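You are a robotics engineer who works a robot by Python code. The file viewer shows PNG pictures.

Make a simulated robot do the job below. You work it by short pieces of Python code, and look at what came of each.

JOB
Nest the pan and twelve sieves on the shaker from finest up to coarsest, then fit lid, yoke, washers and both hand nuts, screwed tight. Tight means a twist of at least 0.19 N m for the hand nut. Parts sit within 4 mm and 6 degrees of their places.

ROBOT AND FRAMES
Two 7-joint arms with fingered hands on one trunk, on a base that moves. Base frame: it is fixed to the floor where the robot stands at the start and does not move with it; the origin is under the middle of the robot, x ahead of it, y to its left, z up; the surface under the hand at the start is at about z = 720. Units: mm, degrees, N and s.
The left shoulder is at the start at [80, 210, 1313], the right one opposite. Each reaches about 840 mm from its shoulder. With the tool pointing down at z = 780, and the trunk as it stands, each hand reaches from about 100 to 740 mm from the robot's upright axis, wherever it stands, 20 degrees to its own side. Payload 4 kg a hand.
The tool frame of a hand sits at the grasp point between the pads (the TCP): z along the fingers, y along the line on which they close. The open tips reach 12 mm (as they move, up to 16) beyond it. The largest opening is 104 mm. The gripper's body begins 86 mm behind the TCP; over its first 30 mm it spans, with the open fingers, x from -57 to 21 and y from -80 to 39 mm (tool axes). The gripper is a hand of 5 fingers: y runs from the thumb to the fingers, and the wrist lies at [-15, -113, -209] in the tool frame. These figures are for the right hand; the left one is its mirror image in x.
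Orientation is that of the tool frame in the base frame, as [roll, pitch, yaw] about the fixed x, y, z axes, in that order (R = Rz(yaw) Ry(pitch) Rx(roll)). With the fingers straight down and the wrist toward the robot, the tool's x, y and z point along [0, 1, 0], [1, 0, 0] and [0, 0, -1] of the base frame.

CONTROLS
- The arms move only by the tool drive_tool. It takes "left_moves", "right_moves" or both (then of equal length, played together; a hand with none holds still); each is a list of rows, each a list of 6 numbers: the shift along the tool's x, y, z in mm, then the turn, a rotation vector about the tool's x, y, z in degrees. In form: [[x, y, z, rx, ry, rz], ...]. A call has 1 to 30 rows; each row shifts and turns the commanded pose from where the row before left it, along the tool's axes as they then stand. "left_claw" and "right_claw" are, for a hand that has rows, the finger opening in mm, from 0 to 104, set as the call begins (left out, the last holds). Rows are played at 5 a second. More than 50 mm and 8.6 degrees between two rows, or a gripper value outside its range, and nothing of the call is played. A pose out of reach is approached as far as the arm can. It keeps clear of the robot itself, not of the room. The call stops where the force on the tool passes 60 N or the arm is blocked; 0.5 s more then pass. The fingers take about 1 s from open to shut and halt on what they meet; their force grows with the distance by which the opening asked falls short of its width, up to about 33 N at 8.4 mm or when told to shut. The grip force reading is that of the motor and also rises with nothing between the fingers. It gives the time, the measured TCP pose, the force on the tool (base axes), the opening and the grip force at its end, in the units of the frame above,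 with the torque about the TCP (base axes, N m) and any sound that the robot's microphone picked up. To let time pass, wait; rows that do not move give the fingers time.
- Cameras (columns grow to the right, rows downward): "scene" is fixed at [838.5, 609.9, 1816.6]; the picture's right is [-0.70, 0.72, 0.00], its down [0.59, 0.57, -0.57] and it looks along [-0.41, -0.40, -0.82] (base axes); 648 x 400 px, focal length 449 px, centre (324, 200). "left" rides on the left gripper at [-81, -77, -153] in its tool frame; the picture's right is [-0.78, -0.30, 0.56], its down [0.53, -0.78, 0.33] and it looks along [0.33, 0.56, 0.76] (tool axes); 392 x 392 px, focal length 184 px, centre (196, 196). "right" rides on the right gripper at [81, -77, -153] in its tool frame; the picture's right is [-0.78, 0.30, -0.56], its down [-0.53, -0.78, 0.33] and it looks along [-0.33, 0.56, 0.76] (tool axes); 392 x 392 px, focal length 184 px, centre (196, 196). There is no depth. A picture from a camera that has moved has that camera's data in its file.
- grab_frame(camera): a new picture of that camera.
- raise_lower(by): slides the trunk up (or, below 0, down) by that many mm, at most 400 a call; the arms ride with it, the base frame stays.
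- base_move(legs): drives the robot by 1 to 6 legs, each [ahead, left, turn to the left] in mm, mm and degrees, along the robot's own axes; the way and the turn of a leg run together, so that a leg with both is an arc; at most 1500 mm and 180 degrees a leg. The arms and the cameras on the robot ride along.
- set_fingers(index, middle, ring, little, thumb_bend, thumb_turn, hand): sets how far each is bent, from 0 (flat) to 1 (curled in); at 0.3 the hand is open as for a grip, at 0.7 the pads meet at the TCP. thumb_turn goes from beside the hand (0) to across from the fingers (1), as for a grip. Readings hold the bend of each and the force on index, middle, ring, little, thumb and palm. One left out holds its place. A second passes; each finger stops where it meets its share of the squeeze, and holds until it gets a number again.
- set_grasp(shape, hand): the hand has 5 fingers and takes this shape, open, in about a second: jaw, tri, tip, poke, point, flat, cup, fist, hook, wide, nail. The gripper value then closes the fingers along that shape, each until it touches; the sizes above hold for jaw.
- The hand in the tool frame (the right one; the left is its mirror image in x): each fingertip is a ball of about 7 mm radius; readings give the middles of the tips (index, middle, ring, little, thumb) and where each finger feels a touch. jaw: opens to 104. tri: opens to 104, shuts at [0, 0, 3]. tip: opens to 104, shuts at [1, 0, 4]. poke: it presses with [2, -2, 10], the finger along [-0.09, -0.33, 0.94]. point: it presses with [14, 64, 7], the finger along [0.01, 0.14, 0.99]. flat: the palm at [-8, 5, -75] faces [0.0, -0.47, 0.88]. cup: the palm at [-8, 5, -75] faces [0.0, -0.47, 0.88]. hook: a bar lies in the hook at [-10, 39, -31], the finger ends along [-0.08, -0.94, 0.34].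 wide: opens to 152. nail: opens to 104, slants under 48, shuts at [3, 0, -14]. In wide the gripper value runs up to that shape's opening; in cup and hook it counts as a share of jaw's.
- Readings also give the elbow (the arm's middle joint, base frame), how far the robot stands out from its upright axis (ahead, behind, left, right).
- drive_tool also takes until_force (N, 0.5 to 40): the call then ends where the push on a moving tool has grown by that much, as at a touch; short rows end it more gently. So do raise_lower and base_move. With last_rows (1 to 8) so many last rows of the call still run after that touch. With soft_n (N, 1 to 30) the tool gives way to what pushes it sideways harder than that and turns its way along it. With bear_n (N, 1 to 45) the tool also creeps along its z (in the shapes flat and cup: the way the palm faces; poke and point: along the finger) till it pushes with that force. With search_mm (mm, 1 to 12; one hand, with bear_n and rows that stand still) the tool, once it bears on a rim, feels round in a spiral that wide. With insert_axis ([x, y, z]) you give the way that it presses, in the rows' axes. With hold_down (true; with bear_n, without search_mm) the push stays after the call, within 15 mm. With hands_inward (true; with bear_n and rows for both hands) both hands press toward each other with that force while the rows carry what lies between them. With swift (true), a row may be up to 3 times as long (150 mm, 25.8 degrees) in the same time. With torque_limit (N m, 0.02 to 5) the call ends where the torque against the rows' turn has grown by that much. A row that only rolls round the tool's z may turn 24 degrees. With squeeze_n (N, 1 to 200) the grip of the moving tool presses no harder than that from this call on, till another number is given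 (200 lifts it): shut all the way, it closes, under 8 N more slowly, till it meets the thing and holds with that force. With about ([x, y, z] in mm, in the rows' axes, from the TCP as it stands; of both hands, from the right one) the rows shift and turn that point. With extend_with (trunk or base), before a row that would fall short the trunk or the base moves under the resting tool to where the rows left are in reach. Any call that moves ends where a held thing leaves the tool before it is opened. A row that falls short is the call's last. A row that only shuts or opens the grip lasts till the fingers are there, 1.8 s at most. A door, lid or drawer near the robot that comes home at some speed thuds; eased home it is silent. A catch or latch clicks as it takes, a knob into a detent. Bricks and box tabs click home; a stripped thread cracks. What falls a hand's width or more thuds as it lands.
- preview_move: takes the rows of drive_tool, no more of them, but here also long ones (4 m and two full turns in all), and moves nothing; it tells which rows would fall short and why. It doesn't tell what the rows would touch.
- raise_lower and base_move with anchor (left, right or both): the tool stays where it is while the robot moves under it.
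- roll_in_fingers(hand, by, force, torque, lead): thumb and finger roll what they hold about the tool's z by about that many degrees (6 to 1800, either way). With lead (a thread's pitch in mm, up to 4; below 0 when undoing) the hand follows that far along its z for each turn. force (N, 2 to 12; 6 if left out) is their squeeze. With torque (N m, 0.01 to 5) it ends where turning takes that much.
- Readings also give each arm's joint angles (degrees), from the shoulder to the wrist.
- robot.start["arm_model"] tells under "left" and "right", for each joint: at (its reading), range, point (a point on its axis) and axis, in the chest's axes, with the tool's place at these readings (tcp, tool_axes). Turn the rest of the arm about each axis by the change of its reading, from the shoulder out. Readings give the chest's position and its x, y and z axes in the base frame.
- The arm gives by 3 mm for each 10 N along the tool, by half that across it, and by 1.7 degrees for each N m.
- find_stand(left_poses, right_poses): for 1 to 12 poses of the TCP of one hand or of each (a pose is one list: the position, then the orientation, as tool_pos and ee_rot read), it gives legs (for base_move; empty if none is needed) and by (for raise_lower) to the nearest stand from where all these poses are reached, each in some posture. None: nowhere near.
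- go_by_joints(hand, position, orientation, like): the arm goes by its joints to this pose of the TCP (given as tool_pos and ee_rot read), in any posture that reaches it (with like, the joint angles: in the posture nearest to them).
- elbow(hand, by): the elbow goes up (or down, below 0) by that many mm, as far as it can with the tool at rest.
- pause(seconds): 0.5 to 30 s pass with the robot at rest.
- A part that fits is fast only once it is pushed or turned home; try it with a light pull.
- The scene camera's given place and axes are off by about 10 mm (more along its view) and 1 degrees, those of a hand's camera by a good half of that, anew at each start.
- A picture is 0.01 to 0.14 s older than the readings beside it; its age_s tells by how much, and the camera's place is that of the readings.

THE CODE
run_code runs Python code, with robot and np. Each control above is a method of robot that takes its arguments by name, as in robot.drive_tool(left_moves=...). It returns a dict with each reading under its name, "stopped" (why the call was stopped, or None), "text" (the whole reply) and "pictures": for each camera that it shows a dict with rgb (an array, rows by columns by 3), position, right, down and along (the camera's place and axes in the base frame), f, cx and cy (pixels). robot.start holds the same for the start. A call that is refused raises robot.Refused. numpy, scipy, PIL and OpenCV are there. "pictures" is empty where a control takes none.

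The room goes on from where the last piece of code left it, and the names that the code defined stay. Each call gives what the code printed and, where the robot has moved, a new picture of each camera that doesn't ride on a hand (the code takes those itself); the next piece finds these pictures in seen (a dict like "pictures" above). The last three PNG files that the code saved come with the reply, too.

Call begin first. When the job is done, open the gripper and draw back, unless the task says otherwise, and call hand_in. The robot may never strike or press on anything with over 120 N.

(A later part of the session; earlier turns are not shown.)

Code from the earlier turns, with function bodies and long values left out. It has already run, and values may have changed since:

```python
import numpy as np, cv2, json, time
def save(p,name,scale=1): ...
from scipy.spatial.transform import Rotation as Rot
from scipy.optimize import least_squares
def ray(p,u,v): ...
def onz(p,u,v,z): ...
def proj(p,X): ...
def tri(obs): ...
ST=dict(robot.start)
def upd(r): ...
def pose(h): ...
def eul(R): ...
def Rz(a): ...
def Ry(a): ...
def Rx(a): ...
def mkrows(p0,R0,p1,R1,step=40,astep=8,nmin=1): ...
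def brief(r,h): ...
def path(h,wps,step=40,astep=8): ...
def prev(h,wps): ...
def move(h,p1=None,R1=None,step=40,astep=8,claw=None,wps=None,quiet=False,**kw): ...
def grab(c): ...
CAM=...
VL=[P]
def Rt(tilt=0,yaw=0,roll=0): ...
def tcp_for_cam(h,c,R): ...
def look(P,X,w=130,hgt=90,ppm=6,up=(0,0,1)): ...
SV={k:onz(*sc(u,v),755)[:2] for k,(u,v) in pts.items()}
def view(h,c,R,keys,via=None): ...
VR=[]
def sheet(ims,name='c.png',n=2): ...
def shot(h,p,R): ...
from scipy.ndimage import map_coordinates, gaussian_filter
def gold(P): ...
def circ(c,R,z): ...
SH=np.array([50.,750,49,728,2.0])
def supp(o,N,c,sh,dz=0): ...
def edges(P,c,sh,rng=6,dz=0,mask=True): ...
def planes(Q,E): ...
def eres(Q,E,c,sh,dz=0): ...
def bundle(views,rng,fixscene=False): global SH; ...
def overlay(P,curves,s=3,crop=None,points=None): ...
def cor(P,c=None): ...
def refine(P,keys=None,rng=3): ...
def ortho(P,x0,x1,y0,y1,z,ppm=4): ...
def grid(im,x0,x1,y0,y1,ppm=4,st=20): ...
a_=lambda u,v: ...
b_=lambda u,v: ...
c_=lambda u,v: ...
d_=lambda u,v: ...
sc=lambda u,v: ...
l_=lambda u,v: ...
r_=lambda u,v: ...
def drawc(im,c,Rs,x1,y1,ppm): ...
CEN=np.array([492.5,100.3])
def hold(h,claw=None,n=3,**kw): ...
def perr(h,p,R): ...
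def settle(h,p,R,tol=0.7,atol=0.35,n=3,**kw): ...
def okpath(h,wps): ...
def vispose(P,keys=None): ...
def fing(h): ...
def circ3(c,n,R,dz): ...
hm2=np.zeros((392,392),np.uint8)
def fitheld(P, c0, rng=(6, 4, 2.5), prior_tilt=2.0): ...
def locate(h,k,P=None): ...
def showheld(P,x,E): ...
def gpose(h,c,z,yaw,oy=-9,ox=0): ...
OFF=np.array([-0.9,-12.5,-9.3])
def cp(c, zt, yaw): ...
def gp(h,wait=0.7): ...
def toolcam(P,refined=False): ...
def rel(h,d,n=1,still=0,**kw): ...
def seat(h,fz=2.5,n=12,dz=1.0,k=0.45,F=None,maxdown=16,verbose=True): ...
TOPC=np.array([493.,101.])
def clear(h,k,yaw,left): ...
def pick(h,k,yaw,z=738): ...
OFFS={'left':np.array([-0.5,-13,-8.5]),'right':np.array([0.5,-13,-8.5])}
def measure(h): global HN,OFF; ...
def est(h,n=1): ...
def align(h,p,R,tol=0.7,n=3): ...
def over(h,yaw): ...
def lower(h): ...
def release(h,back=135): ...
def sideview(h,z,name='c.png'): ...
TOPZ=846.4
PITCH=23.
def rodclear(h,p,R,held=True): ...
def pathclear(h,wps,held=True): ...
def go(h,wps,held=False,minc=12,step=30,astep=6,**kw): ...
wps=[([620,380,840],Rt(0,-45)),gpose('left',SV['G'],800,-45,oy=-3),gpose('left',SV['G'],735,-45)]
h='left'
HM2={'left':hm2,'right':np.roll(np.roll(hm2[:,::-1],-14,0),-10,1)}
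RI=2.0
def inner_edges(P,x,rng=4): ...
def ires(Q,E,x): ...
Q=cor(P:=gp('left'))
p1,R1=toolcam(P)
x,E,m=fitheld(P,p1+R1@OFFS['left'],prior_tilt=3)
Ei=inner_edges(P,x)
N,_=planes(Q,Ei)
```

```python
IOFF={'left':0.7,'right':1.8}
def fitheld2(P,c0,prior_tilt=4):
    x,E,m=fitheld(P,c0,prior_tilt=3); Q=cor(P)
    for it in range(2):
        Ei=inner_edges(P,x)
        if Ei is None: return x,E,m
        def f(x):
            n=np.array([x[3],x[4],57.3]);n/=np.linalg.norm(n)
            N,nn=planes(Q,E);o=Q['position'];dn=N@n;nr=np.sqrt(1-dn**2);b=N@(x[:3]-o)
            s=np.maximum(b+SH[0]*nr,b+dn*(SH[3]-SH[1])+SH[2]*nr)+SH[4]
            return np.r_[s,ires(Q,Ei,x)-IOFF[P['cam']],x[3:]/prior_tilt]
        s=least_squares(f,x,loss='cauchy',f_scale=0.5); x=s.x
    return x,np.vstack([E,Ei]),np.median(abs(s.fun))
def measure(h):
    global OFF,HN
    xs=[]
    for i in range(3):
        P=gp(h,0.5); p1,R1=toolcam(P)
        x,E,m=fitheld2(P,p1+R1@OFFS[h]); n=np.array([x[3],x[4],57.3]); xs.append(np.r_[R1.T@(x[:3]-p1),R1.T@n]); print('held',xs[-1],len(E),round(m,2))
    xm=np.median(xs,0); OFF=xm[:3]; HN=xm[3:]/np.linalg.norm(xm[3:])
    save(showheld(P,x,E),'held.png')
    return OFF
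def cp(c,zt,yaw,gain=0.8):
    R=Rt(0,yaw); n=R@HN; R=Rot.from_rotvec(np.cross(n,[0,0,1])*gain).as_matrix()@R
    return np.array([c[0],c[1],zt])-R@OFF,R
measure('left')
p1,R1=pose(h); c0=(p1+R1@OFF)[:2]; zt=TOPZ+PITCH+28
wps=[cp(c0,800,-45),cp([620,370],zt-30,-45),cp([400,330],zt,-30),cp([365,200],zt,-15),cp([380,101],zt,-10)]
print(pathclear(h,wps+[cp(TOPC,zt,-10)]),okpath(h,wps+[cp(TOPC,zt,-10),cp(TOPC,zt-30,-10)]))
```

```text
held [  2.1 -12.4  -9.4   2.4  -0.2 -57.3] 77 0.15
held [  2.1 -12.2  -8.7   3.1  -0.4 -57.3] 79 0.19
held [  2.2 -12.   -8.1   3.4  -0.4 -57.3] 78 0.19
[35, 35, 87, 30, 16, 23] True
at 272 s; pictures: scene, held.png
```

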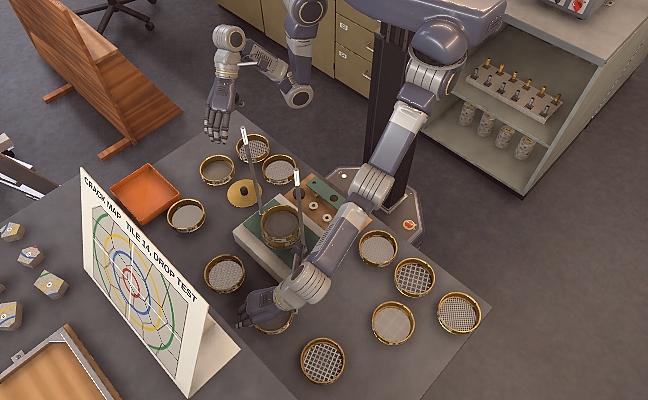

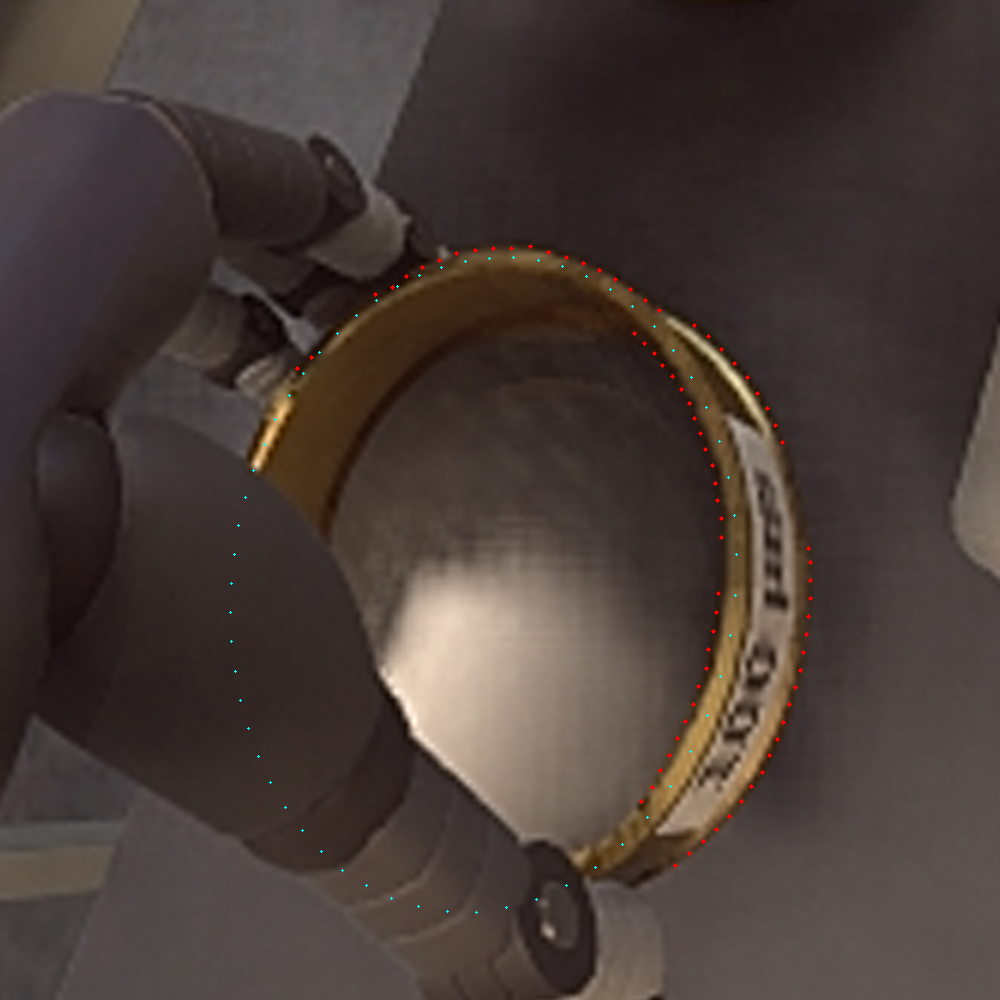

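```python
wps=[cp(c0,800,-45),cp([620,370],zt-30,-45),cp([400,330],zt,-30),cp([355,200],zt,-15),cp([368,101],zt,-10)]
go(h,wps,held=True,step=22,astep=5); fing(h)
P=over(h,-10)
c,P=lower(h)
def showseat(P):
    im=overlay(P,[circ(TOPC,50.6,TOPZ+1.5)[::3],circ(TOPC,50.6,TOPZ+PITCH+1.5)[::3]],s=5)
    save(im[600:1600,400:1400] if P['cam']=='right' else im[700:1700,600:1600],'seat.png')
showseat(P)
```

```text
clearance [35, 35, 87, 38, 27]
left t 279.6 stop: None pos [379.7, 97.9, 887.7] rot [-179.8, -2.7, 79.9] F [-0.1, -1.3, -1.8] T [-0.02, -0.02, -0.01] w 99.6 gf 7.6
  elbow [133.3, 214.9, 846.8]
  ff [2.7, 3.1, 2.3, 0.1, 7.7, 0.0] tips [[-6.5, 43.7, 5.4], [11.2, 43.4, 3.0], [28.3, 38.3, 0.5], [43.4, 65.6, -26.3], [-1.9, -70.3, -4.0]] w 99.6
   left_touch [[-6.0, 38.7, 4.8], [10.0, 38.6, 2.8], [25.7, 33.1, 1.6], None, [-1.0, -62.6, -11.0]]
  align err [ 1.4  0.9 -2. ] [ 0.3 -0.3 -0.3]
  align err [1.  0.4 0.2] [ 0.3 -0.3 -0.3]
  align err [-0.4 -0.5  0.8] [ 0.3 -0.3 -0.3]
  free [ 0.  -0.1 -1.1]
   [ 0.  -0.  -1.3] [505.3, 98.3, 866.9] [-0.2  0.2 -1.4] [0.02, 0.03, 0.01] [2.5, 2.9, 2.1, 0.0, 7.5]
   [-0.   0.  -1.3] [504.8, 98.4, 865.4] [ 0.3 -0.2 -1.1] [0.03, -0.01, -0.02] [2.6, 2.9, 2.3, 0.0, 7.5]
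   [ 0.  -0.  -1.3] [506.3, 100.0, 864.7] [-0.2 -0.1 -1.2] [0.0, 0.01, 0.0] [2.4, 3.1, 2.2, 0.0, 7.9]
   [-0.  -0.  -1.3] [506.1, 99.3, 864.6] [ 0.  -0.4 -0.5] [-0.01, -0.02, 0.01] [2.6, 3.0, 2.2, 0.0, 7.7]
   [ 0.  -0.  -1.3] [505.1, 98.3, 861.8] [-0.1 -0.3 -0.9] [0.01, 0.03, 0.02] [2.5, 3.0, 2.3, 0.1, 7.5]
   [-0.  -0.  -1.3] [504.3, 99.9, 860.8] [-0.1 -0.5 -0.2] [-0.03, -0.06, 0.04] [2.6, 3.0, 2.2, 0.0, 7.7]
   [-0.  -0.  -1.3] [504.0, 99.8, 860.5] [ 0.2 -0.1  0.7] [-0.05, -0.11, 0.01] [2.8, 3.3, 2.4, 0.1, 7.5]
   [ 0.  -0.  -1.3] [505.1, 98.6, 859.5] [-0.1 -0.3  2.6] [-0.01, -0.14, -0.01] [2.7, 3.2, 2.2, 0.0, 8.0]
seated centre [493.6 102.6 868.8] rise 22.4 F [-0.1 -0.3  2.6]
  ff [2.7, 3.2, 2.2, 0.1, 8.0, 0.1] tips [[-6.5, 43.7, 5.4], [11.2, 43.4, 3.0], [28.3, 38.3, 0.5], [43.4, 65.6, -26.3], [-1.9, -70.3, -4.0]] w 100.0
   left_touch [[-5.6, 38.7, 4.8], [9.4, 39.3, 3.2], [26.0, 32.5, 1.2], None, [-0.4, -62.6, -11.7]]
at 301 s; pictures: scene, seat.png
```

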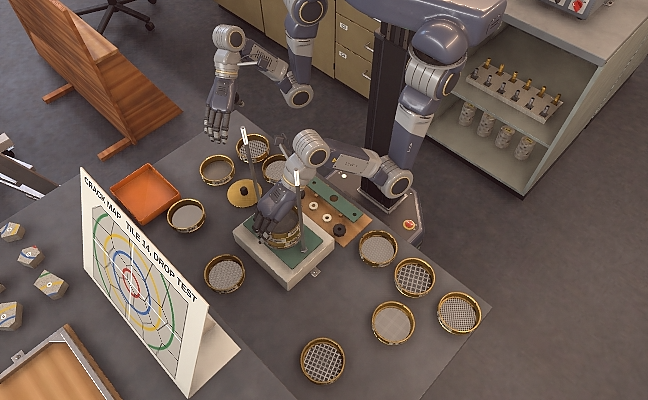

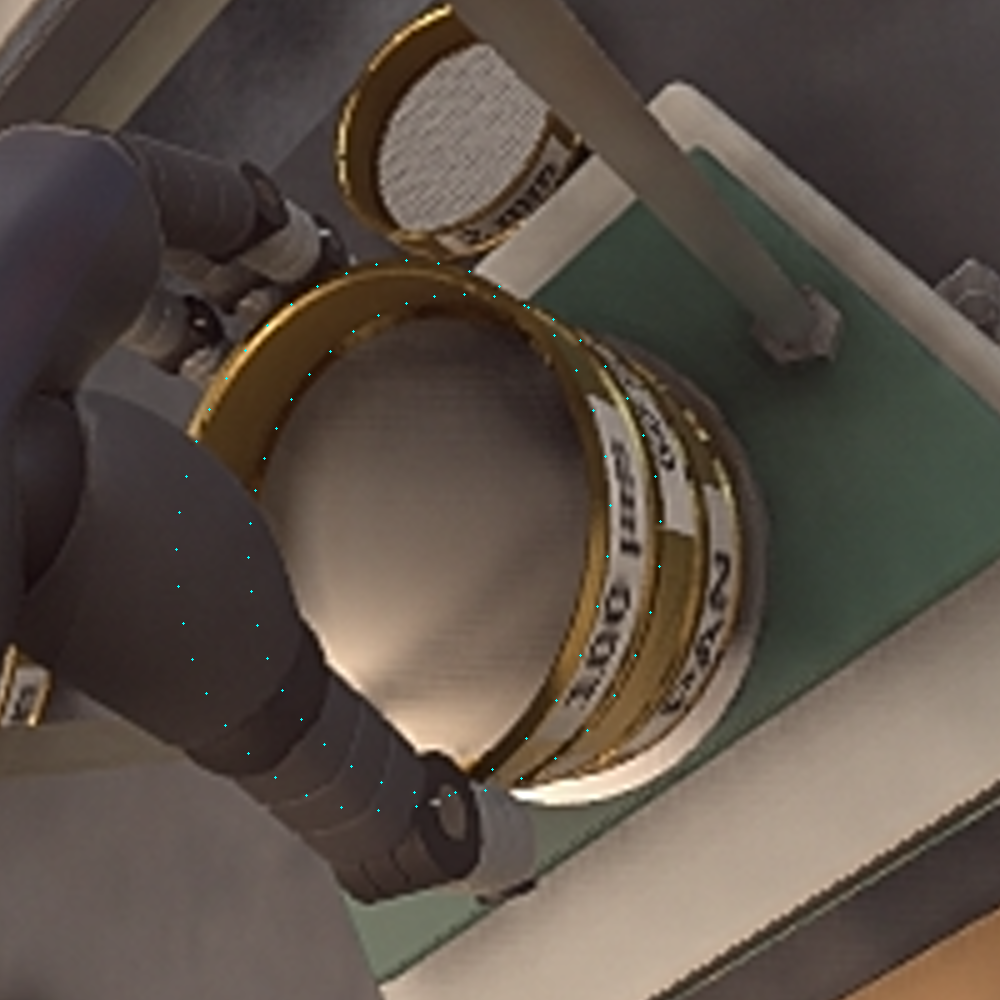

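```python
def sidepose(h,z):
    if h=='left': R=Rt(30,-35); c=[280,310,max(z+60,925)]
    else: R=Rt(30,35); c=[280,-110,max(z+60,925)]
    return tcp_for_cam(h,c,R),R
def sidecheck(h,name='c.png'):
    P=gp(h); refine(P); Q=cor(P)
    X=np.array([*CEN,TOPZ-25]); im=look(Q,X,w=170,hgt=130,ppm=5)
    # mark expected top rim
    o=Q['position'];d=X-o;D=np.linalg.norm(d);d/=D; rr=np.cross(d,[0,0,1]);rr/=np.linalg.norm(rr);dn=np.cross(d,rr)
    for Y in circ(CEN,50.6,TOPZ+1)[::3]:
        v=Y-o; v=v*D/(v@d); cv2.circle(im,(int((v@rr+85)*5),int((v@dn+65)*5)),1,(0,255,255),-1)
    save(im,name); return P
def away(h):
    s=1 if h=='left' else -1; z=pose(h)[0][2]
    go(h,[([365,100+s*150,z],Rt(0,-s*20)),sidepose(h,TOPZ)])
release('left'); TOPZ+=PITCH
away('left'); sidecheck('left')
h='right'
go(h,[gpose(h,SV['D'],810,38,oy=-3)])
pick(h,'D',38)
```

```text
open [0.26, 0.07, 0.41] [0.0, 0.0, 0.0, 0.0, 0.1, 0.1]
  clearance [30, 49]
left t 310.2 stop: None pos [443.5, 297.1, 833.3] rot [150.1, -0.1, 55.0] F [-0.1, 0.4, 1.1] T [0.04, 0.01, 0.02] w 137.9 gf 0.1
  elbow [94.0, 225.7, 844.2]
  clearance [191]
right t 312.7 stop: None pos [460.9, -233.3, 811.6] rot [-180.0, -0.2, 127.9] F [0.1, 0.3, -0.2] T [0.0, 0.03, 0.02] w 138.7 gf 0.0
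  elbow [141.3, -239.2, 851.3]
locate D [ 462.7 -236.4] shift [0.1 0.3] 61 0.23
err [ -0.4   2.7 -13.4] [ 1.2  0.1 -0.1]
right t 318.8 stop: None pos [467.5, -232.8, 738.7] rot [179.9, 0.0, 128.1] F [-0.6, -0.9, -0.4] T [0.02, 0.0, 0.01] w 123.0 gf 0.1
closed [471.3, -229.3, 739.3] [0.3 0.2 0.5]
  ff [2.9, 2.8, 2.3, 0.1, 7.7, 0.1] tips [[7.8, 44.5, 4.2], [-11.2, 43.0, 3.3], [-27.9, 37.5, 1.2], [-42.7, 65.9, -26.8], [1.4, -70.3, -5.1]] w 99.3
   right_touch [[6.3, 37.7, 5.3], [-9.6, 37.3, 2.9], [-25.6, 32.5, 1.2], None, [1.2, -62.6, -10.5]]
lift None [0.02, -0.02, -1.19]
lift None [0.06, -0.12, -0.59]
  ff [3.0, 2.6, 2.2, 0.0, 7.5, 0.1] tips [[7.8, 44.5, 4.2], [-11.4, 44.2, 3.4], [-27.9, 37.5, 1.2], [-42.7, 65.9, -26.8], [1.4, -70.3, -5.1]] w 99.3
   right_touch [[5.7, 38.0, 4.8], [-8.8, 38.5, 2.5], [-25.8, 33.0, 1.5], None, [1.0, -62.9, -10.3]]
held [  0.4 -11.3  -7.8  -1.1  -0.9 -57.3] 86 0.14
held [  0.3 -11.3  -7.8  -1.1  -1.  -57.3] 86 0.16
held [  0.4 -11.4  -7.9  -1.   -0.9 -57.3] 83 0.15
at 326 s; pictures: scene, c.png, held.png
```

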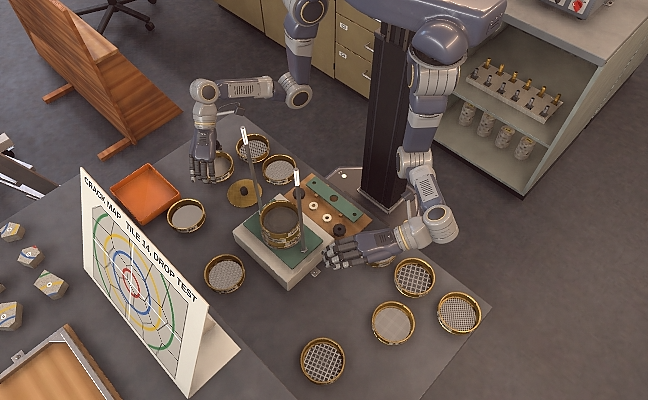

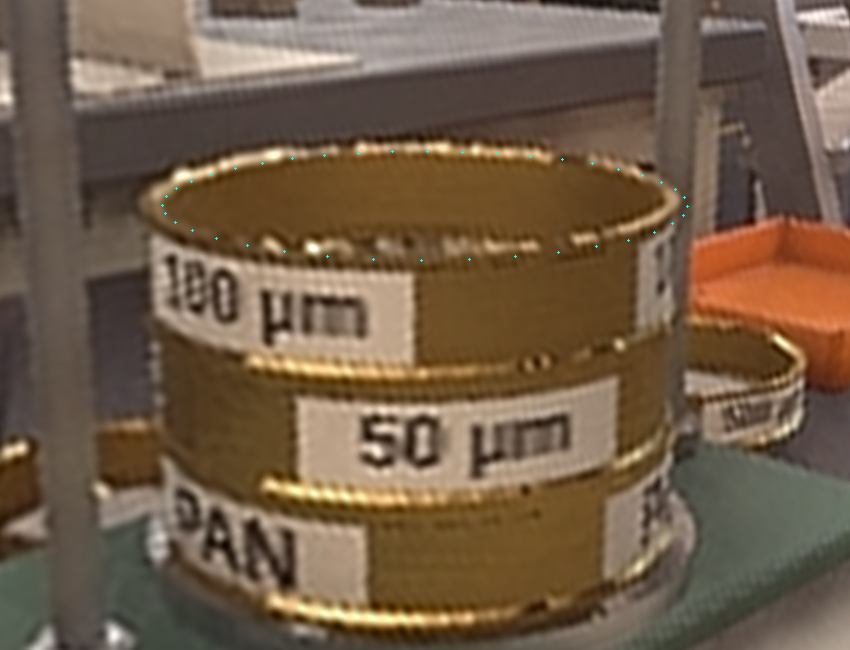

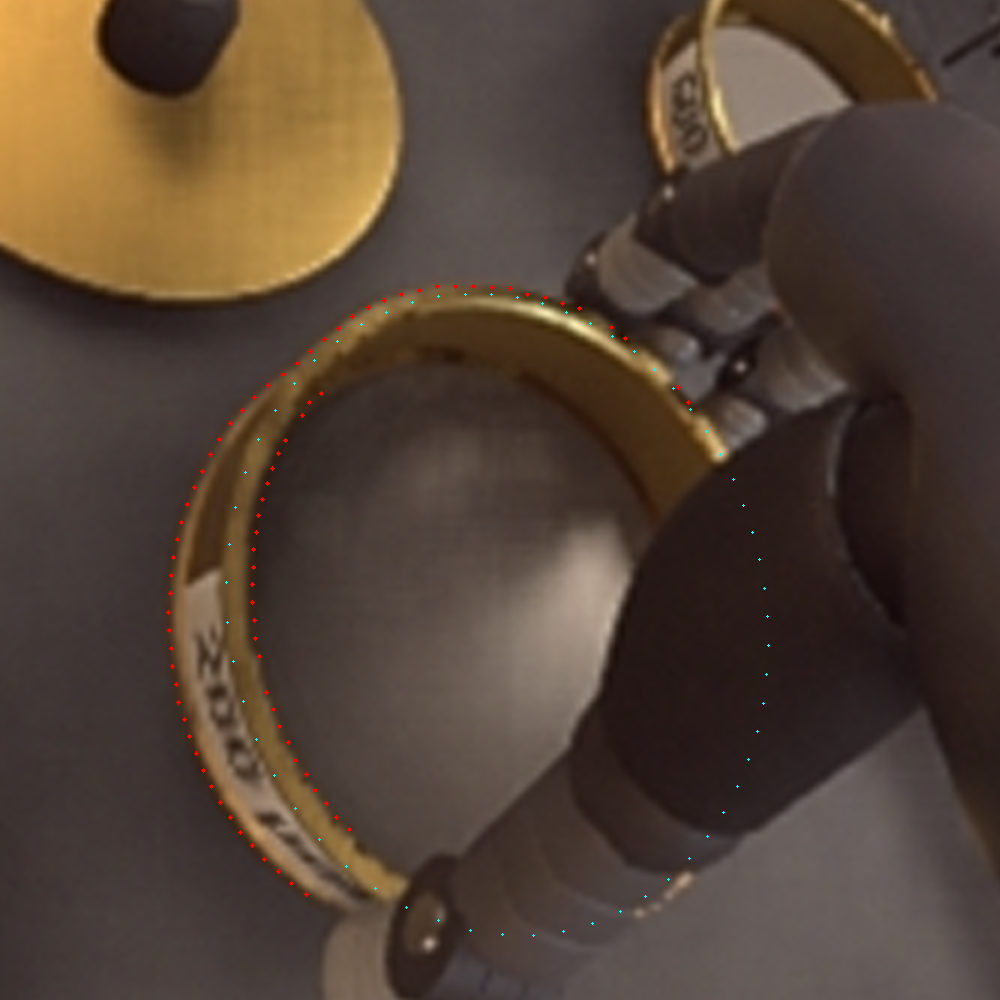

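```python
TOPC=np.array([493.,101.3])
def carry(h,via,yaw0):
    s=1 if h=='left' else -1
    p1,R1=pose(h); c0=(p1+R1@OFF)[:2]; zt=TOPZ+PITCH+28
    wps=[cp(c0,min(zt,815),yaw0)]+[cp(v[:2],v[3] if len(v)>3 else zt,v[2]) for v in via]+[cp([355,100+s*100],zt,-s*15),cp([368,TOPC[1]],zt,-s*10)]
    assert okpath(h,wps+[cp(TOPC,zt,-s*10),cp(TOPC,zt-30,-s*10)])
    go(h,wps,held=True,step=24,astep=5); fing(h)
def nest(h):
    s=1 if h=='left' else -1
    over(h,-s*10); c,P=lower(h); showseat(P); return c
carry(h,[(370,-150,25)],38)
c=nest(h)
```

```text
clearance [187, 124, 41, 27]
right t 331.2 stop: None pos [377.8, 102.1, 912.4] rot [-179.2, 0.7, 100.1] F [-0.4, 0.6, -1.2] T [-0.03, -0.01, -0.01] w 99.1 gf 7.3
  elbow [209.3, -111.8, 887.3]
  ff [2.9, 2.4, 2.2, 0.0, 7.2, 0.0] tips [[7.8, 44.5, 4.2], [-10.6, 42.6, 4.4], [-27.6, 37.1, 1.2], [-42.7, 65.9, -26.8], [1.4, -70.3, -5.1]] w 99.1
   right_touch [[5.5, 38.2, 5.1], [-9.1, 38.3, 3.3], [-25.5, 32.1, 1.1], None, [0.4, -62.5, -10.5]]
  align err [-0.5  2.2 -0.6] [ 0.1 -0.1  0.3]
  align err [0.2 0.7 0.7] [0.  0.  0.3]
  align err [-0.1 -0.2 -0.3] [0.  0.  0.3]
  free [ 0.1  0.1 -1.1]
   [ 0.   0.  -1.3] [503.0, 103.5, 891.5] [ 0. -0. -1.] [0.01, -0.01, 0.04] [2.8, 2.4, 2.1, 0.0, 7.1]
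   [ 0.  -0.  -1.3] [503.3, 103.0, 890.2] [-0.2 -0.1 -1.2] [0.01, -0.04, -0.03] [2.7, 2.4, 2.1, 0.0, 7.0]
   [-0.  -0.  -1.3] [503.1, 104.0, 888.7] [ 0.   0.  -1.4] [0.0, -0.04, 0.0] [2.8, 2.5, 2.1, 0.1, 7.1]
   [ 0.   0.  -1.3] [503.1, 104.0, 888.8] [ 0.2 -0.  -1. ] [0.0, -0.01, 0.02] [2.8, 2.4, 2.2, 0.0, 7.1]
   [ 0.  -0.  -1.3] [503.6, 104.5, 885.6] [ 0.3  0.1 -0.4] [0.0, 0.0, 0.01] [2.9, 2.4, 2.2, 0.0, 7.2]
   [ 0.   0.  -1.3] [503.2, 104.2, 885.1] [1.  0.5 1. ] [-0.02, -0.09, 0.03] [3.1, 2.6, 2.3, 0.0, 6.8]
   [ 0.5  0.2 -1.3] [505.3, 103.5, 885.9] [-0.5  0.3  1.7] [-0.01, -0.13, 0.0] [2.9, 2.6, 2.1, 0.0, 7.6]
   [-0.   0.  -1.3] [504.7, 103.3, 884.2] [-0.3 -0.4  3.2] [-0.02, -0.13, -0.04] [3.1, 2.7, 2.2, 0.0, 7.5]
seated centre [493.6 102.3 892.1] rise 22.7 F [-0.3 -0.4  3.2]
  ff [3.0, 2.7, 2.2, 0.0, 7.7, 0.1] tips [[7.8, 44.5, 4.2], [-10.4, 43.0, 3.2], [-27.6, 37.1, 1.2], [-42.7, 65.9, -26.8], [1.4, -70.3, -5.1]] w 99.1
   right_touch [[6.3, 39.1, 5.5], [-9.4, 38.6, 3.6], [-25.6, 31.9, 1.1], None, [0.7, -63.2, -9.2]]
at 354 s; pictures: scene, seat.png
```

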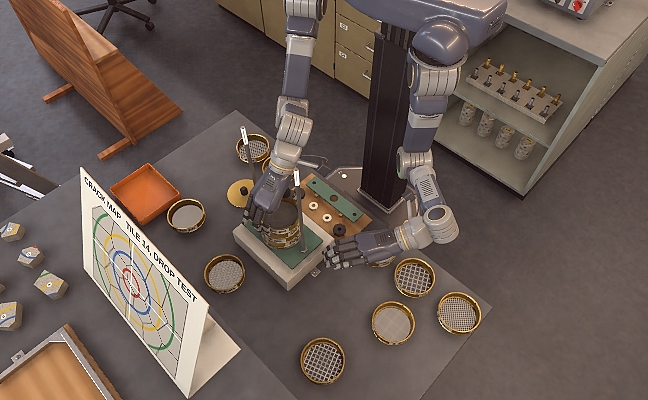

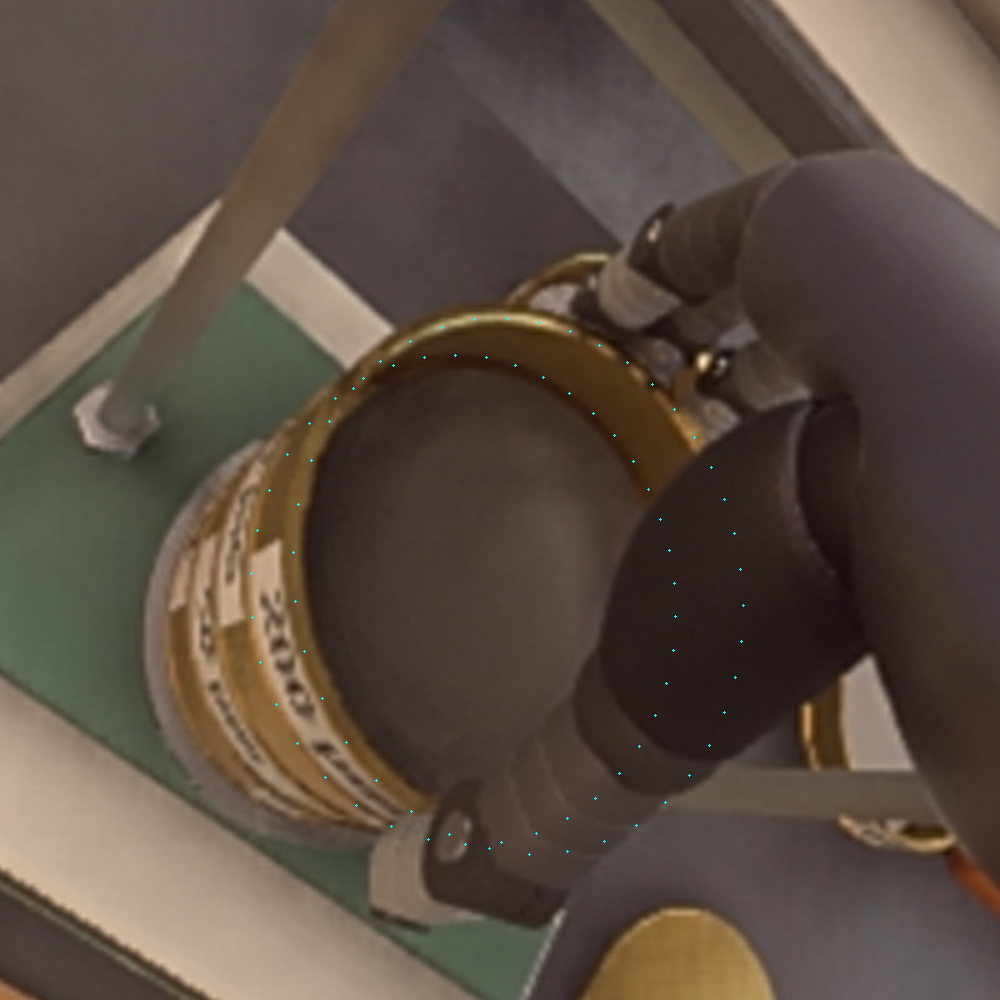

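```python
release('right'); TOPZ+=PITCH
go('right',[([365,-50,pose('right')[0][2]],Rt(0,20)),([420,-200,880],Rt(0,15))])
sidecheck('left')
h='left'
go(h,[([400,310,850],Rt(10,-20)),gpose(h,SV['M'],810,-8,oy=-3)])
pick(h,'M',-8); print(ST['left_elbow'])
```

```text
open [0.28, 0.12, 0.65] [0.1, 0.0, 0.0, 0.1, 0.1, 0.0]
  clearance [31, 59]
right t 363.5 stop: None pos [422.1, -201.1, 882.0] rot [-179.8, 0.3, 105.2] F [0.1, 0.4, 0.5] T [-0.04, -0.03, -0.04] w 139.6 gf 0.0
  elbow [147.2, -169.5, 850.5]
  clearance [63, 89]
left t 366.4 stop: None pos [329.8, 299.3, 812.4] rot [179.8, -0.4, 82.0] F [0.0, -0.5, -0.3] T [0.0, 0.0, 0.0] w 137.9 gf 0.1
  elbow [29.7, 164.3, 850.9]
locate M [327.4 300. ] shift [-0.1 -0.3] 57 0.19
err [  0.9  -0.  -13.9] [ 0.6 -0.8  1.4]
left t 372.5 stop: None pos [332.5, 299.4, 737.8] rot [-179.9, 0.1, 82.0] F [0.5, 0.6, -0.2] T [-0.03, 0.02, 0.03] w 123.1 gf 0.1
closed [336.9, 301.0, 737.3] [ 0.3 -0.   0.2]
  ff [2.4, 2.3, 3.4, 0.0, 7.3, 0.0] tips [[-5.4, 45.0, 3.9], [10.5, 44.0, 4.2], [28.4, 36.1, 1.3], [43.6, 67.6, -26.4], [-1.8, -70.1, -3.5]] w 100.2
   left_touch [[-5.5, 38.4, 4.6], [9.4, 37.3, 3.3], [24.4, 32.8, 1.3], None, [-1.4, -62.8, -12.7]]
lift None [-0.04, -0.04, -0.79]
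lift None [-0.06, 0.04, -0.94]
  ff [2.3, 2.4, 4.0, 0.0, 8.2, 0.0] tips [[-5.4, 45.0, 3.9], [10.9, 43.2, 4.1], [28.0, 35.4, 0.3], [43.6, 67.6, -26.4], [-1.8, -70.1, -3.5]] w 100.1
   left_touch [[-6.2, 39.3, 3.9], [10.2, 38.2, 3.8], [24.8, 32.1, 0.6], None, [-2.3, -62.9, -12.2]]
held [ -1.  -12.   -8.7  -0.8  -1.5 -57.3] 76 0.18
held [ -1.  -12.1  -8.8  -0.7  -1.5 -57.3] 80 0.17
held [ -1.  -12.   -8.8  -0.8  -1.4 -57.3] 80 0.19
[13.0, 147.7, 859.3]
at 380 s; pictures: scene, c.png, held.png
```

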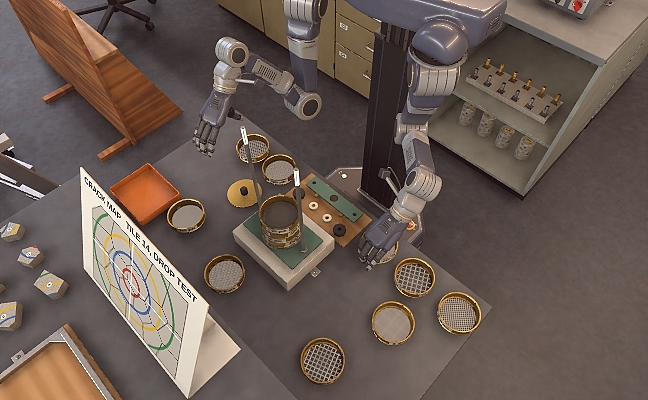

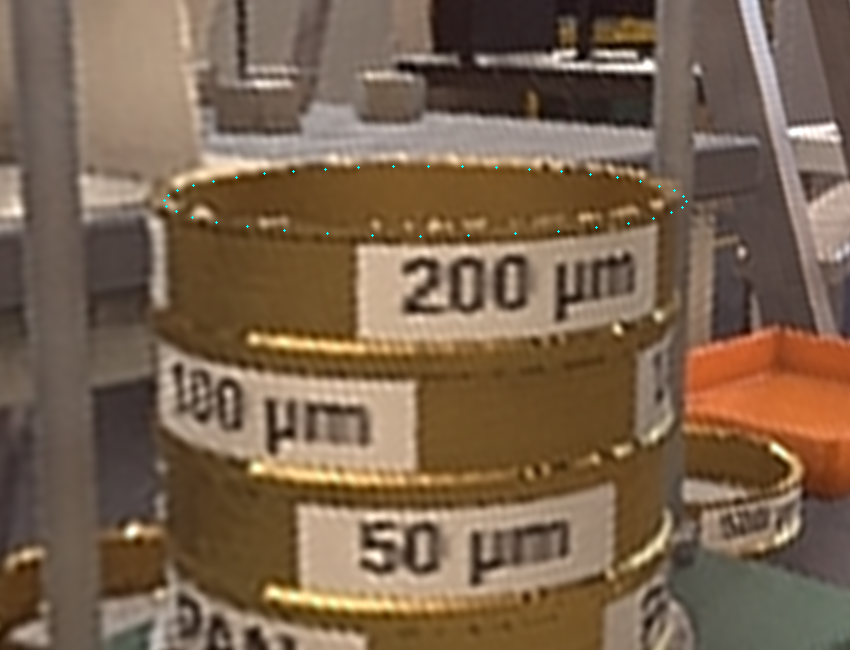

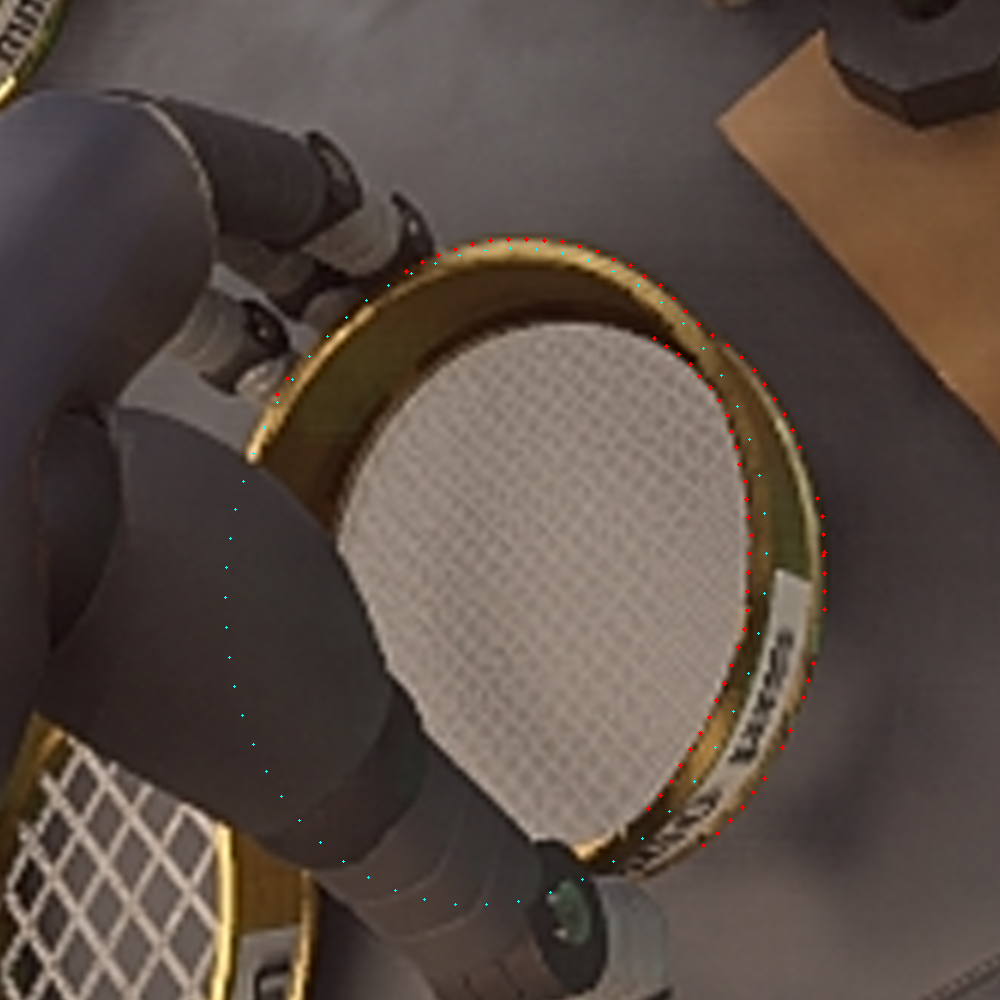

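```python
carry(h,[(340,290,-15)],-8)
c=nest(h)
```

```text
clearance [118, 95, 40, 26]
left t 384.8 stop: None pos [378.0, 98.7, 932.3] rot [-178.9, 0.2, 80.0] F [0.1, -0.4, -1.5] T [-0.02, -0.04, 0.0] w 100.2 gf 7.6
  elbow [265.6, 392.6, 995.3]
  ff [2.2, 2.0, 3.7, 0.1, 7.4, 0.0] tips [[-5.5, 44.7, 4.6], [10.9, 43.2, 4.1], [28.0, 35.4, 0.3], [43.6, 67.6, -26.4], [-1.8, -70.1, -3.5]] w 100.2
   left_touch [[-6.0, 39.1, 3.3], [9.7, 37.4, 4.2], [25.0, 32.6, 0.1], None, [-3.1, -63.6, -10.6]]
  align err [-0.6  1.5 -1.3] [-0.1  0.2  0.2]
  align err [ 0.2  0.5 -0.7] [-0.1  0.2  0.2]
  free [ 0.4 -0.2 -1.1]
   [ 0.   0.  -1.3] [502.7, 100.6, 911.3] [ 0.  -0.  -0.8] [0.01, -0.04, 0.01] [2.1, 2.0, 3.6, 0.0, 7.3]
   [ 0.  -0.  -1.3] [502.6, 100.0, 910.5] [-0.1 -0.1 -1.3] [0.0, 0.02, -0.01] [2.0, 2.0, 3.7, 0.0, 7.2]
   [-0.  -0.  -1.3] [504.3, 99.5, 908.8] [-0.1 -0.2 -1.2] [0.03, 0.0, -0.02] [2.3, 2.0, 3.7, 0.1, 7.4]
   [-0.  -0.  -1.3] [505.2, 99.0, 907.6] [ 0.5  0.7 -0.8] [0.04, -0.06, -0.01] [2.3, 2.0, 3.6, 0.0, 7.4]
   [ 0.2  0.3 -1.3] [504.3, 99.6, 905.7] [ 0.4  0.2 -0.9] [-0.04, -0.02, -0.02] [2.4, 2.1, 3.8, 0.0, 7.2]
   [ 0.   0.  -1.3] [503.0, 100.6, 904.6] [0.1 0.4 1.3] [-0.03, -0.12, 0.02] [2.4, 2.2, 3.9, 0.0, 7.7]
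   [ 0.   0.  -1.3] [503.8, 100.8, 904.7] [-0.4  0.2  3.1] [-0.01, -0.19, -0.01] [2.6, 2.4, 3.9, 0.0, 7.9]
seated centre [491.8 101.1 914.4] rise 22.0 F [-0.4  0.2  3.1]
  ff [2.7, 2.3, 3.8, 0.0, 7.9, 0.0] tips [[-6.2, 44.1, 4.5], [10.9, 43.2, 4.1], [28.0, 35.4, 0.3], [43.6, 67.6, -26.4], [-1.8, -70.1, -3.5]] w 100.2
   left_touch [[-6.1, 39.4, 4.8], [10.5, 38.2, 4.0], [24.2, 31.7, -0.1], None, [-1.8, -63.1, -12.1]]
at 405 s; pictures: scene, seat.png
```

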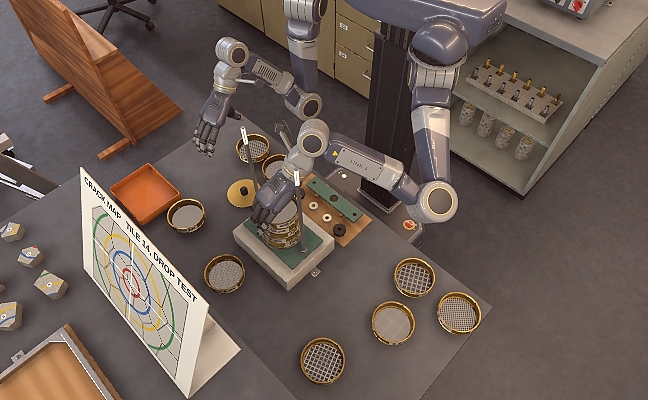

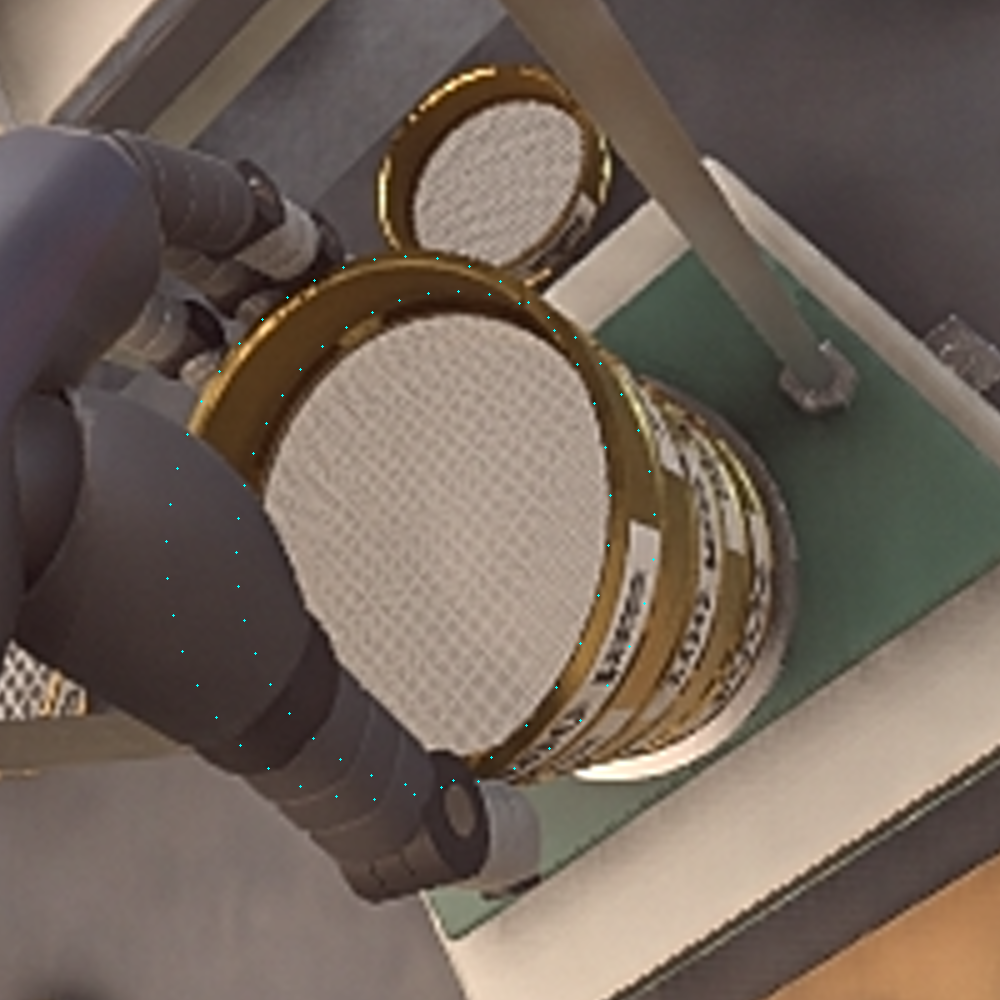

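```python
_measure=measure
def measure(h):
    global HN
    _measure(h); HN=HN+np.array([0,1.1/57.3,0]); HN/=np.linalg.norm(HN); return OFF
release('left'); TOPZ+=PITCH
away('left'); sidecheck('left')
h='right'
go(h,[gpose(h,SV['E'],810,14,oy=-3)])
pick(h,'E',14); print(ST[h+'_elbow'])
```

```text
open [0.05, 0.11, 0.72] [0.0, 0.0, 0.1, 0.0, 0.1, 0.0]
  clearance [30, 49]
left t 414.4 stop: None pos [441.8, 291.5, 882.5] rot [149.9, -0.1, 55.1] F [1.2, -0.5, -0.7] T [0.01, 0.05, -0.03] w 138.6 gf 0.0
  elbow [20.8, 343.2, 880.9]
  clearance [102]
right t 417.2 stop: None pos [628.9, -162.3, 812.5] rot [179.9, -0.1, 104.1] F [-0.2, 0.1, -0.1] T [-0.02, 0.02, 0.0] w 139.6 gf 0.0
  elbow [247.4, -144.8, 904.2]
locate E [ 629.2 -168.3] shift [ 0.4 -0.3] 58 0.1
err [ -1.7   3.  -14.8] [ 0.5 -0.3 -1.3]
right t 423.3 stop: None pos [631.9, -165.9, 738.7] rot [179.7, 0.3, 104.0] F [-0.4, 0.1, -0.1] T [0.01, 0.02, 0.01] w 122.7 gf 0.0
closed [637.2, -165.2, 739.2] [ 0.5 -0.1  0.4]
  ff [3.6, 2.0, 2.0, 0.0, 7.5, 0.1] tips [[7.0, 44.2, 4.0], [-11.0, 44.2, 3.0], [-27.7, 36.6, 0.3], [-44.6, 66.5, -25.8], [1.9, -70.0, -5.3]] w 99.6
   right_touch [[5.5, 39.9, 3.9], [-10.2, 38.3, 3.3], [-25.6, 31.4, -0.1], None, [-0.4, -62.6, -11.1]]
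lift None [-0.2, -0.05, -0.96]
lift None [-0.14, 0.02, -1.04]
  ff [3.6, 2.0, 1.9, 0.1, 7.6, 0.1] tips [[7.0, 44.2, 4.0], [-10.7, 43.4, 2.9], [-27.7, 36.6, 0.3], [-44.6, 66.5, -25.8], [1.9, -70.0, -5.3]] w 99.6
   right_touch [[6.5, 38.8, 4.0], [-9.6, 37.5, 3.3], [-25.3, 32.1, -0.6], None, [0.0, -63.7, -11.1]]
held [ -0.2 -10.8  -6.8   0.6  -3.  -57.3] 89 0.21
held [ -0.2 -10.8  -6.9   0.8  -2.8 -57.3] 89 0.19
held [ -0.1 -10.9  -7.1   0.8  -2.6 -57.3] 90 0.22
[240.2, -145.8, 894.5]
at 431 s; pictures: scene, c.png, held.png
```

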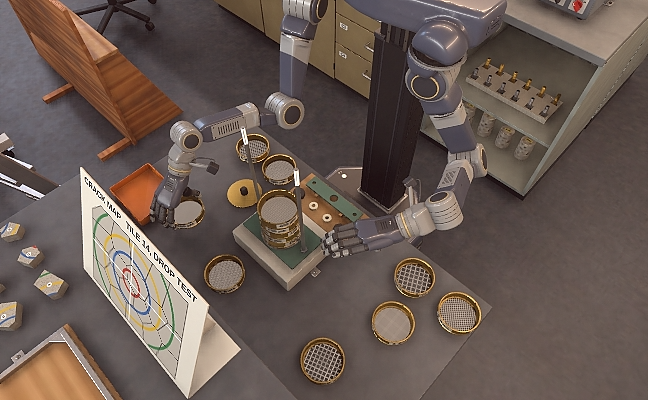

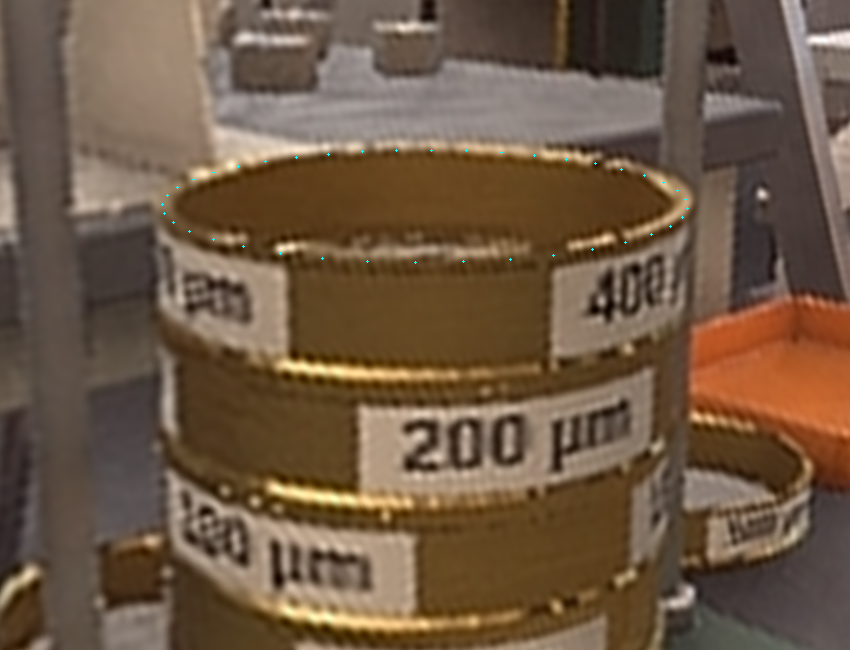

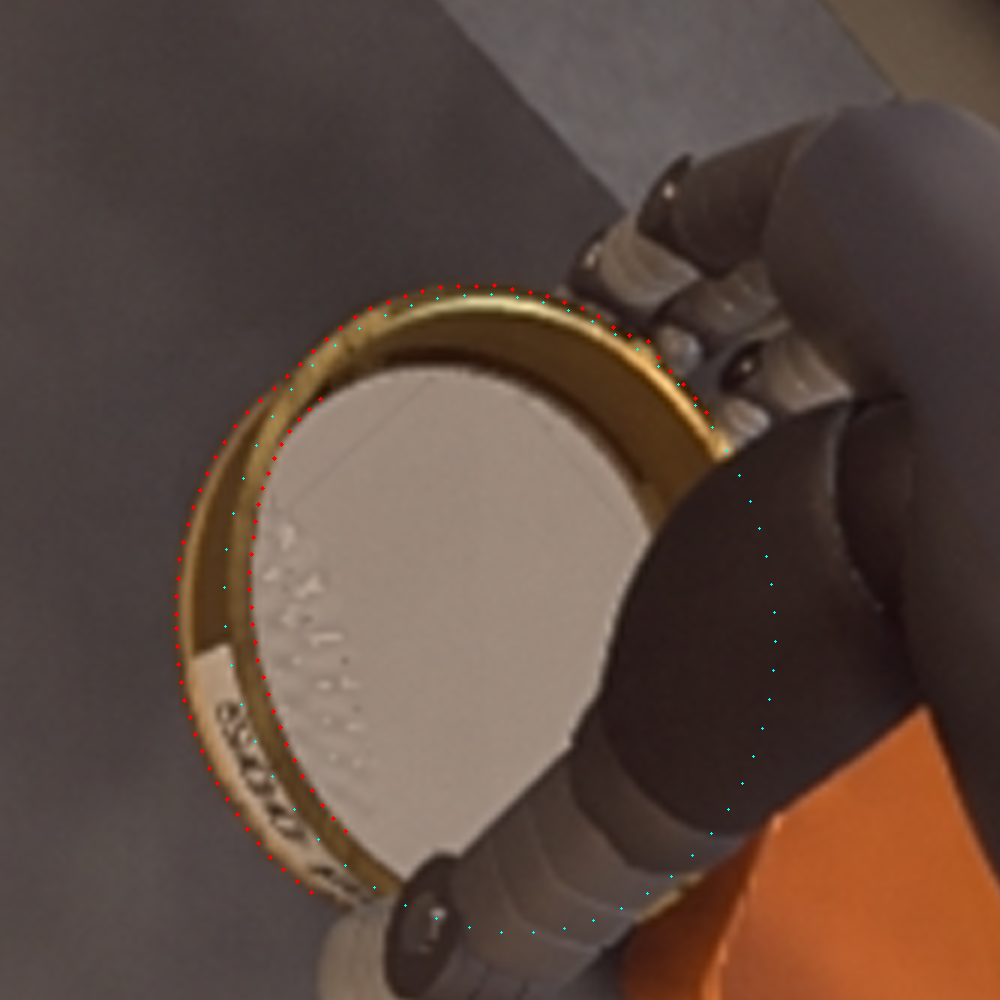

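```python
def fixoff(h):
    global HN,OFF
    c=CAM[h]['p']; d=OFF-c; zt_=0.3*OFF[2]+0.7*-9.5; OFF=c+d*(zt_-c[2])/d[2]
    HN=np.array([HN[0],0,HN[2]]); HN/=np.linalg.norm(HN); print('OFF',OFF,np.degrees(HN[0]).round(1))
def measure(h):
    _measure(h); fixoff(h); return OFF
fixoff(h)
carry(h,[(450,-170,20),(370,-100,20)],14)
c=nest(h)
```

```text
OFF [  0.8 -11.6  -8.7] 0.8
  clearance [103, 99, 83, 41, 27]
right t 437.4 stop: None pos [378.2, 105.1, 956.5] rot [179.9, -0.4, 100.1] F [1.0, -0.2, -1.2] T [0.01, -0.02, 0.0] w 99.2 gf 7.2
  elbow [56.8, 24.5, 955.5]
  ff [3.3, 1.9, 2.1, 0.1, 6.9, 0.0] tips [[7.0, 44.2, 4.0], [-10.7, 43.4, 2.9], [-27.7, 36.6, 0.3], [-44.6, 66.5, -25.8], [1.9, -70.0, -5.3]] w 99.2
   right_touch [[5.4, 38.9, 4.2], [-9.5, 37.4, 2.9], [-26.8, 31.8, 1.0], None, [0.1, -63.2, -10.5]]
  align err [ 1.   2.  -0.6] [-0.   0.1  0.1]
  align err [-0.4  0.7  0.4] [-0.   0.1  0.1]
  align err [ 0.8 -0.5  1.2] [-0.   0.1  0.1]
  free [-0.2 -0.2 -1.1]
   [ 0.   0.  -1.3] [505.1, 103.4, 937.6] [-0.1  0.1 -1.1] [-0.01, 0.02, 0.01] [3.3, 1.8, 2.0, 0.1, 6.7]
   [-0.   0.  -1.3] [504.9, 102.7, 936.7] [-0.1 -0.4 -1.2] [0.01, -0.03, 0.0] [3.3, 1.9, 2.1, 0.0, 6.8]
   [-0.  -0.  -1.3] [504.7, 101.5, 935.8] [ 0.1 -0.6 -1.2] [-0.04, 0.0, 0.03] [3.3, 2.0, 1.9, 0.0, 6.8]
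   [ 0.1 -0.3 -1.3] [505.7, 102.0, 934.2] [-0.1  0.  -0.9] [0.01, -0.01, 0.0] [3.3, 1.9, 2.1, 0.0, 6.8]
   [-0.   0.  -1.3] [506.0, 102.8, 934.3] [ 0.  -0.  -0.6] [0.01, -0.03, 0.01] [3.3, 1.8, 1.9, 0.0, 7.2]
   [ 0.  -0.  -1.3] [505.2, 102.2, 931.4] [-0.3  0.  -1.2] [-0.03, -0.02, 0.0] [3.4, 1.8, 2.0, 0.0, 7.0]
   [-0.   0.  -1.3] [504.3, 102.7, 930.4] [-0.2 -0.3 -0.9] [0.01, -0.02, 0.0] [3.3, 1.9, 1.9, 0.0, 7.0]
   [-0.  -0.  -1.3] [505.4, 102.2, 930.8] [-0.3  0.  -0. ] [-0.04, -0.03, -0.03] [3.3, 1.9, 2.1, 0.1, 7.2]
   [-0.   0.  -1.3] [504.8, 102.7, 929.4] [-1.1  0.5  2.6] [-0.03, -0.07, -0.01] [3.3, 1.9, 1.9, 0.0, 8.1]
   [-0.5  0.2  0. ] [504.8, 102.8, 929.5] [-0.9 -0.2  1.9] [-0.01, -0.04, -0.02] [3.3, 1.9, 1.9, 0.0, 7.8]
   [-0.4 -0.1 -1.3] [504.4, 102.7, 929.1] [1.1 0.6 5.2] [-0.03, 0.01, 0.04] [3.5, 2.2, 2.3, 0.1, 7.4]
   [0.5 0.3 0.5] [504.7, 102.9, 929.2] [-0.3 -0.4  3.5] [0.02, -0.05, 0.02] [3.3, 2.1, 2.1, 0.0, 7.8]
seated centre [493.  101.7 937.7] rise 22.3 F [-0.3 -0.4  3.5]
  ff [3.3, 2.1, 2.2, 0.1, 7.8, 0.0] tips [[7.0, 44.2, 4.0], [-10.7, 43.4, 2.9], [-28.5, 35.8, 0.2], [-44.6, 66.5, -25.8], [1.9, -70.0, -5.3]] w 99.2
   right_touch [[5.8, 39.5, 4.1], [-10.9, 37.5, 2.9], [-26.1, 31.9, -0.1], None, [1.0, -63.2, -10.8]]
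at 465 s; pictures: scene, seat.png
```

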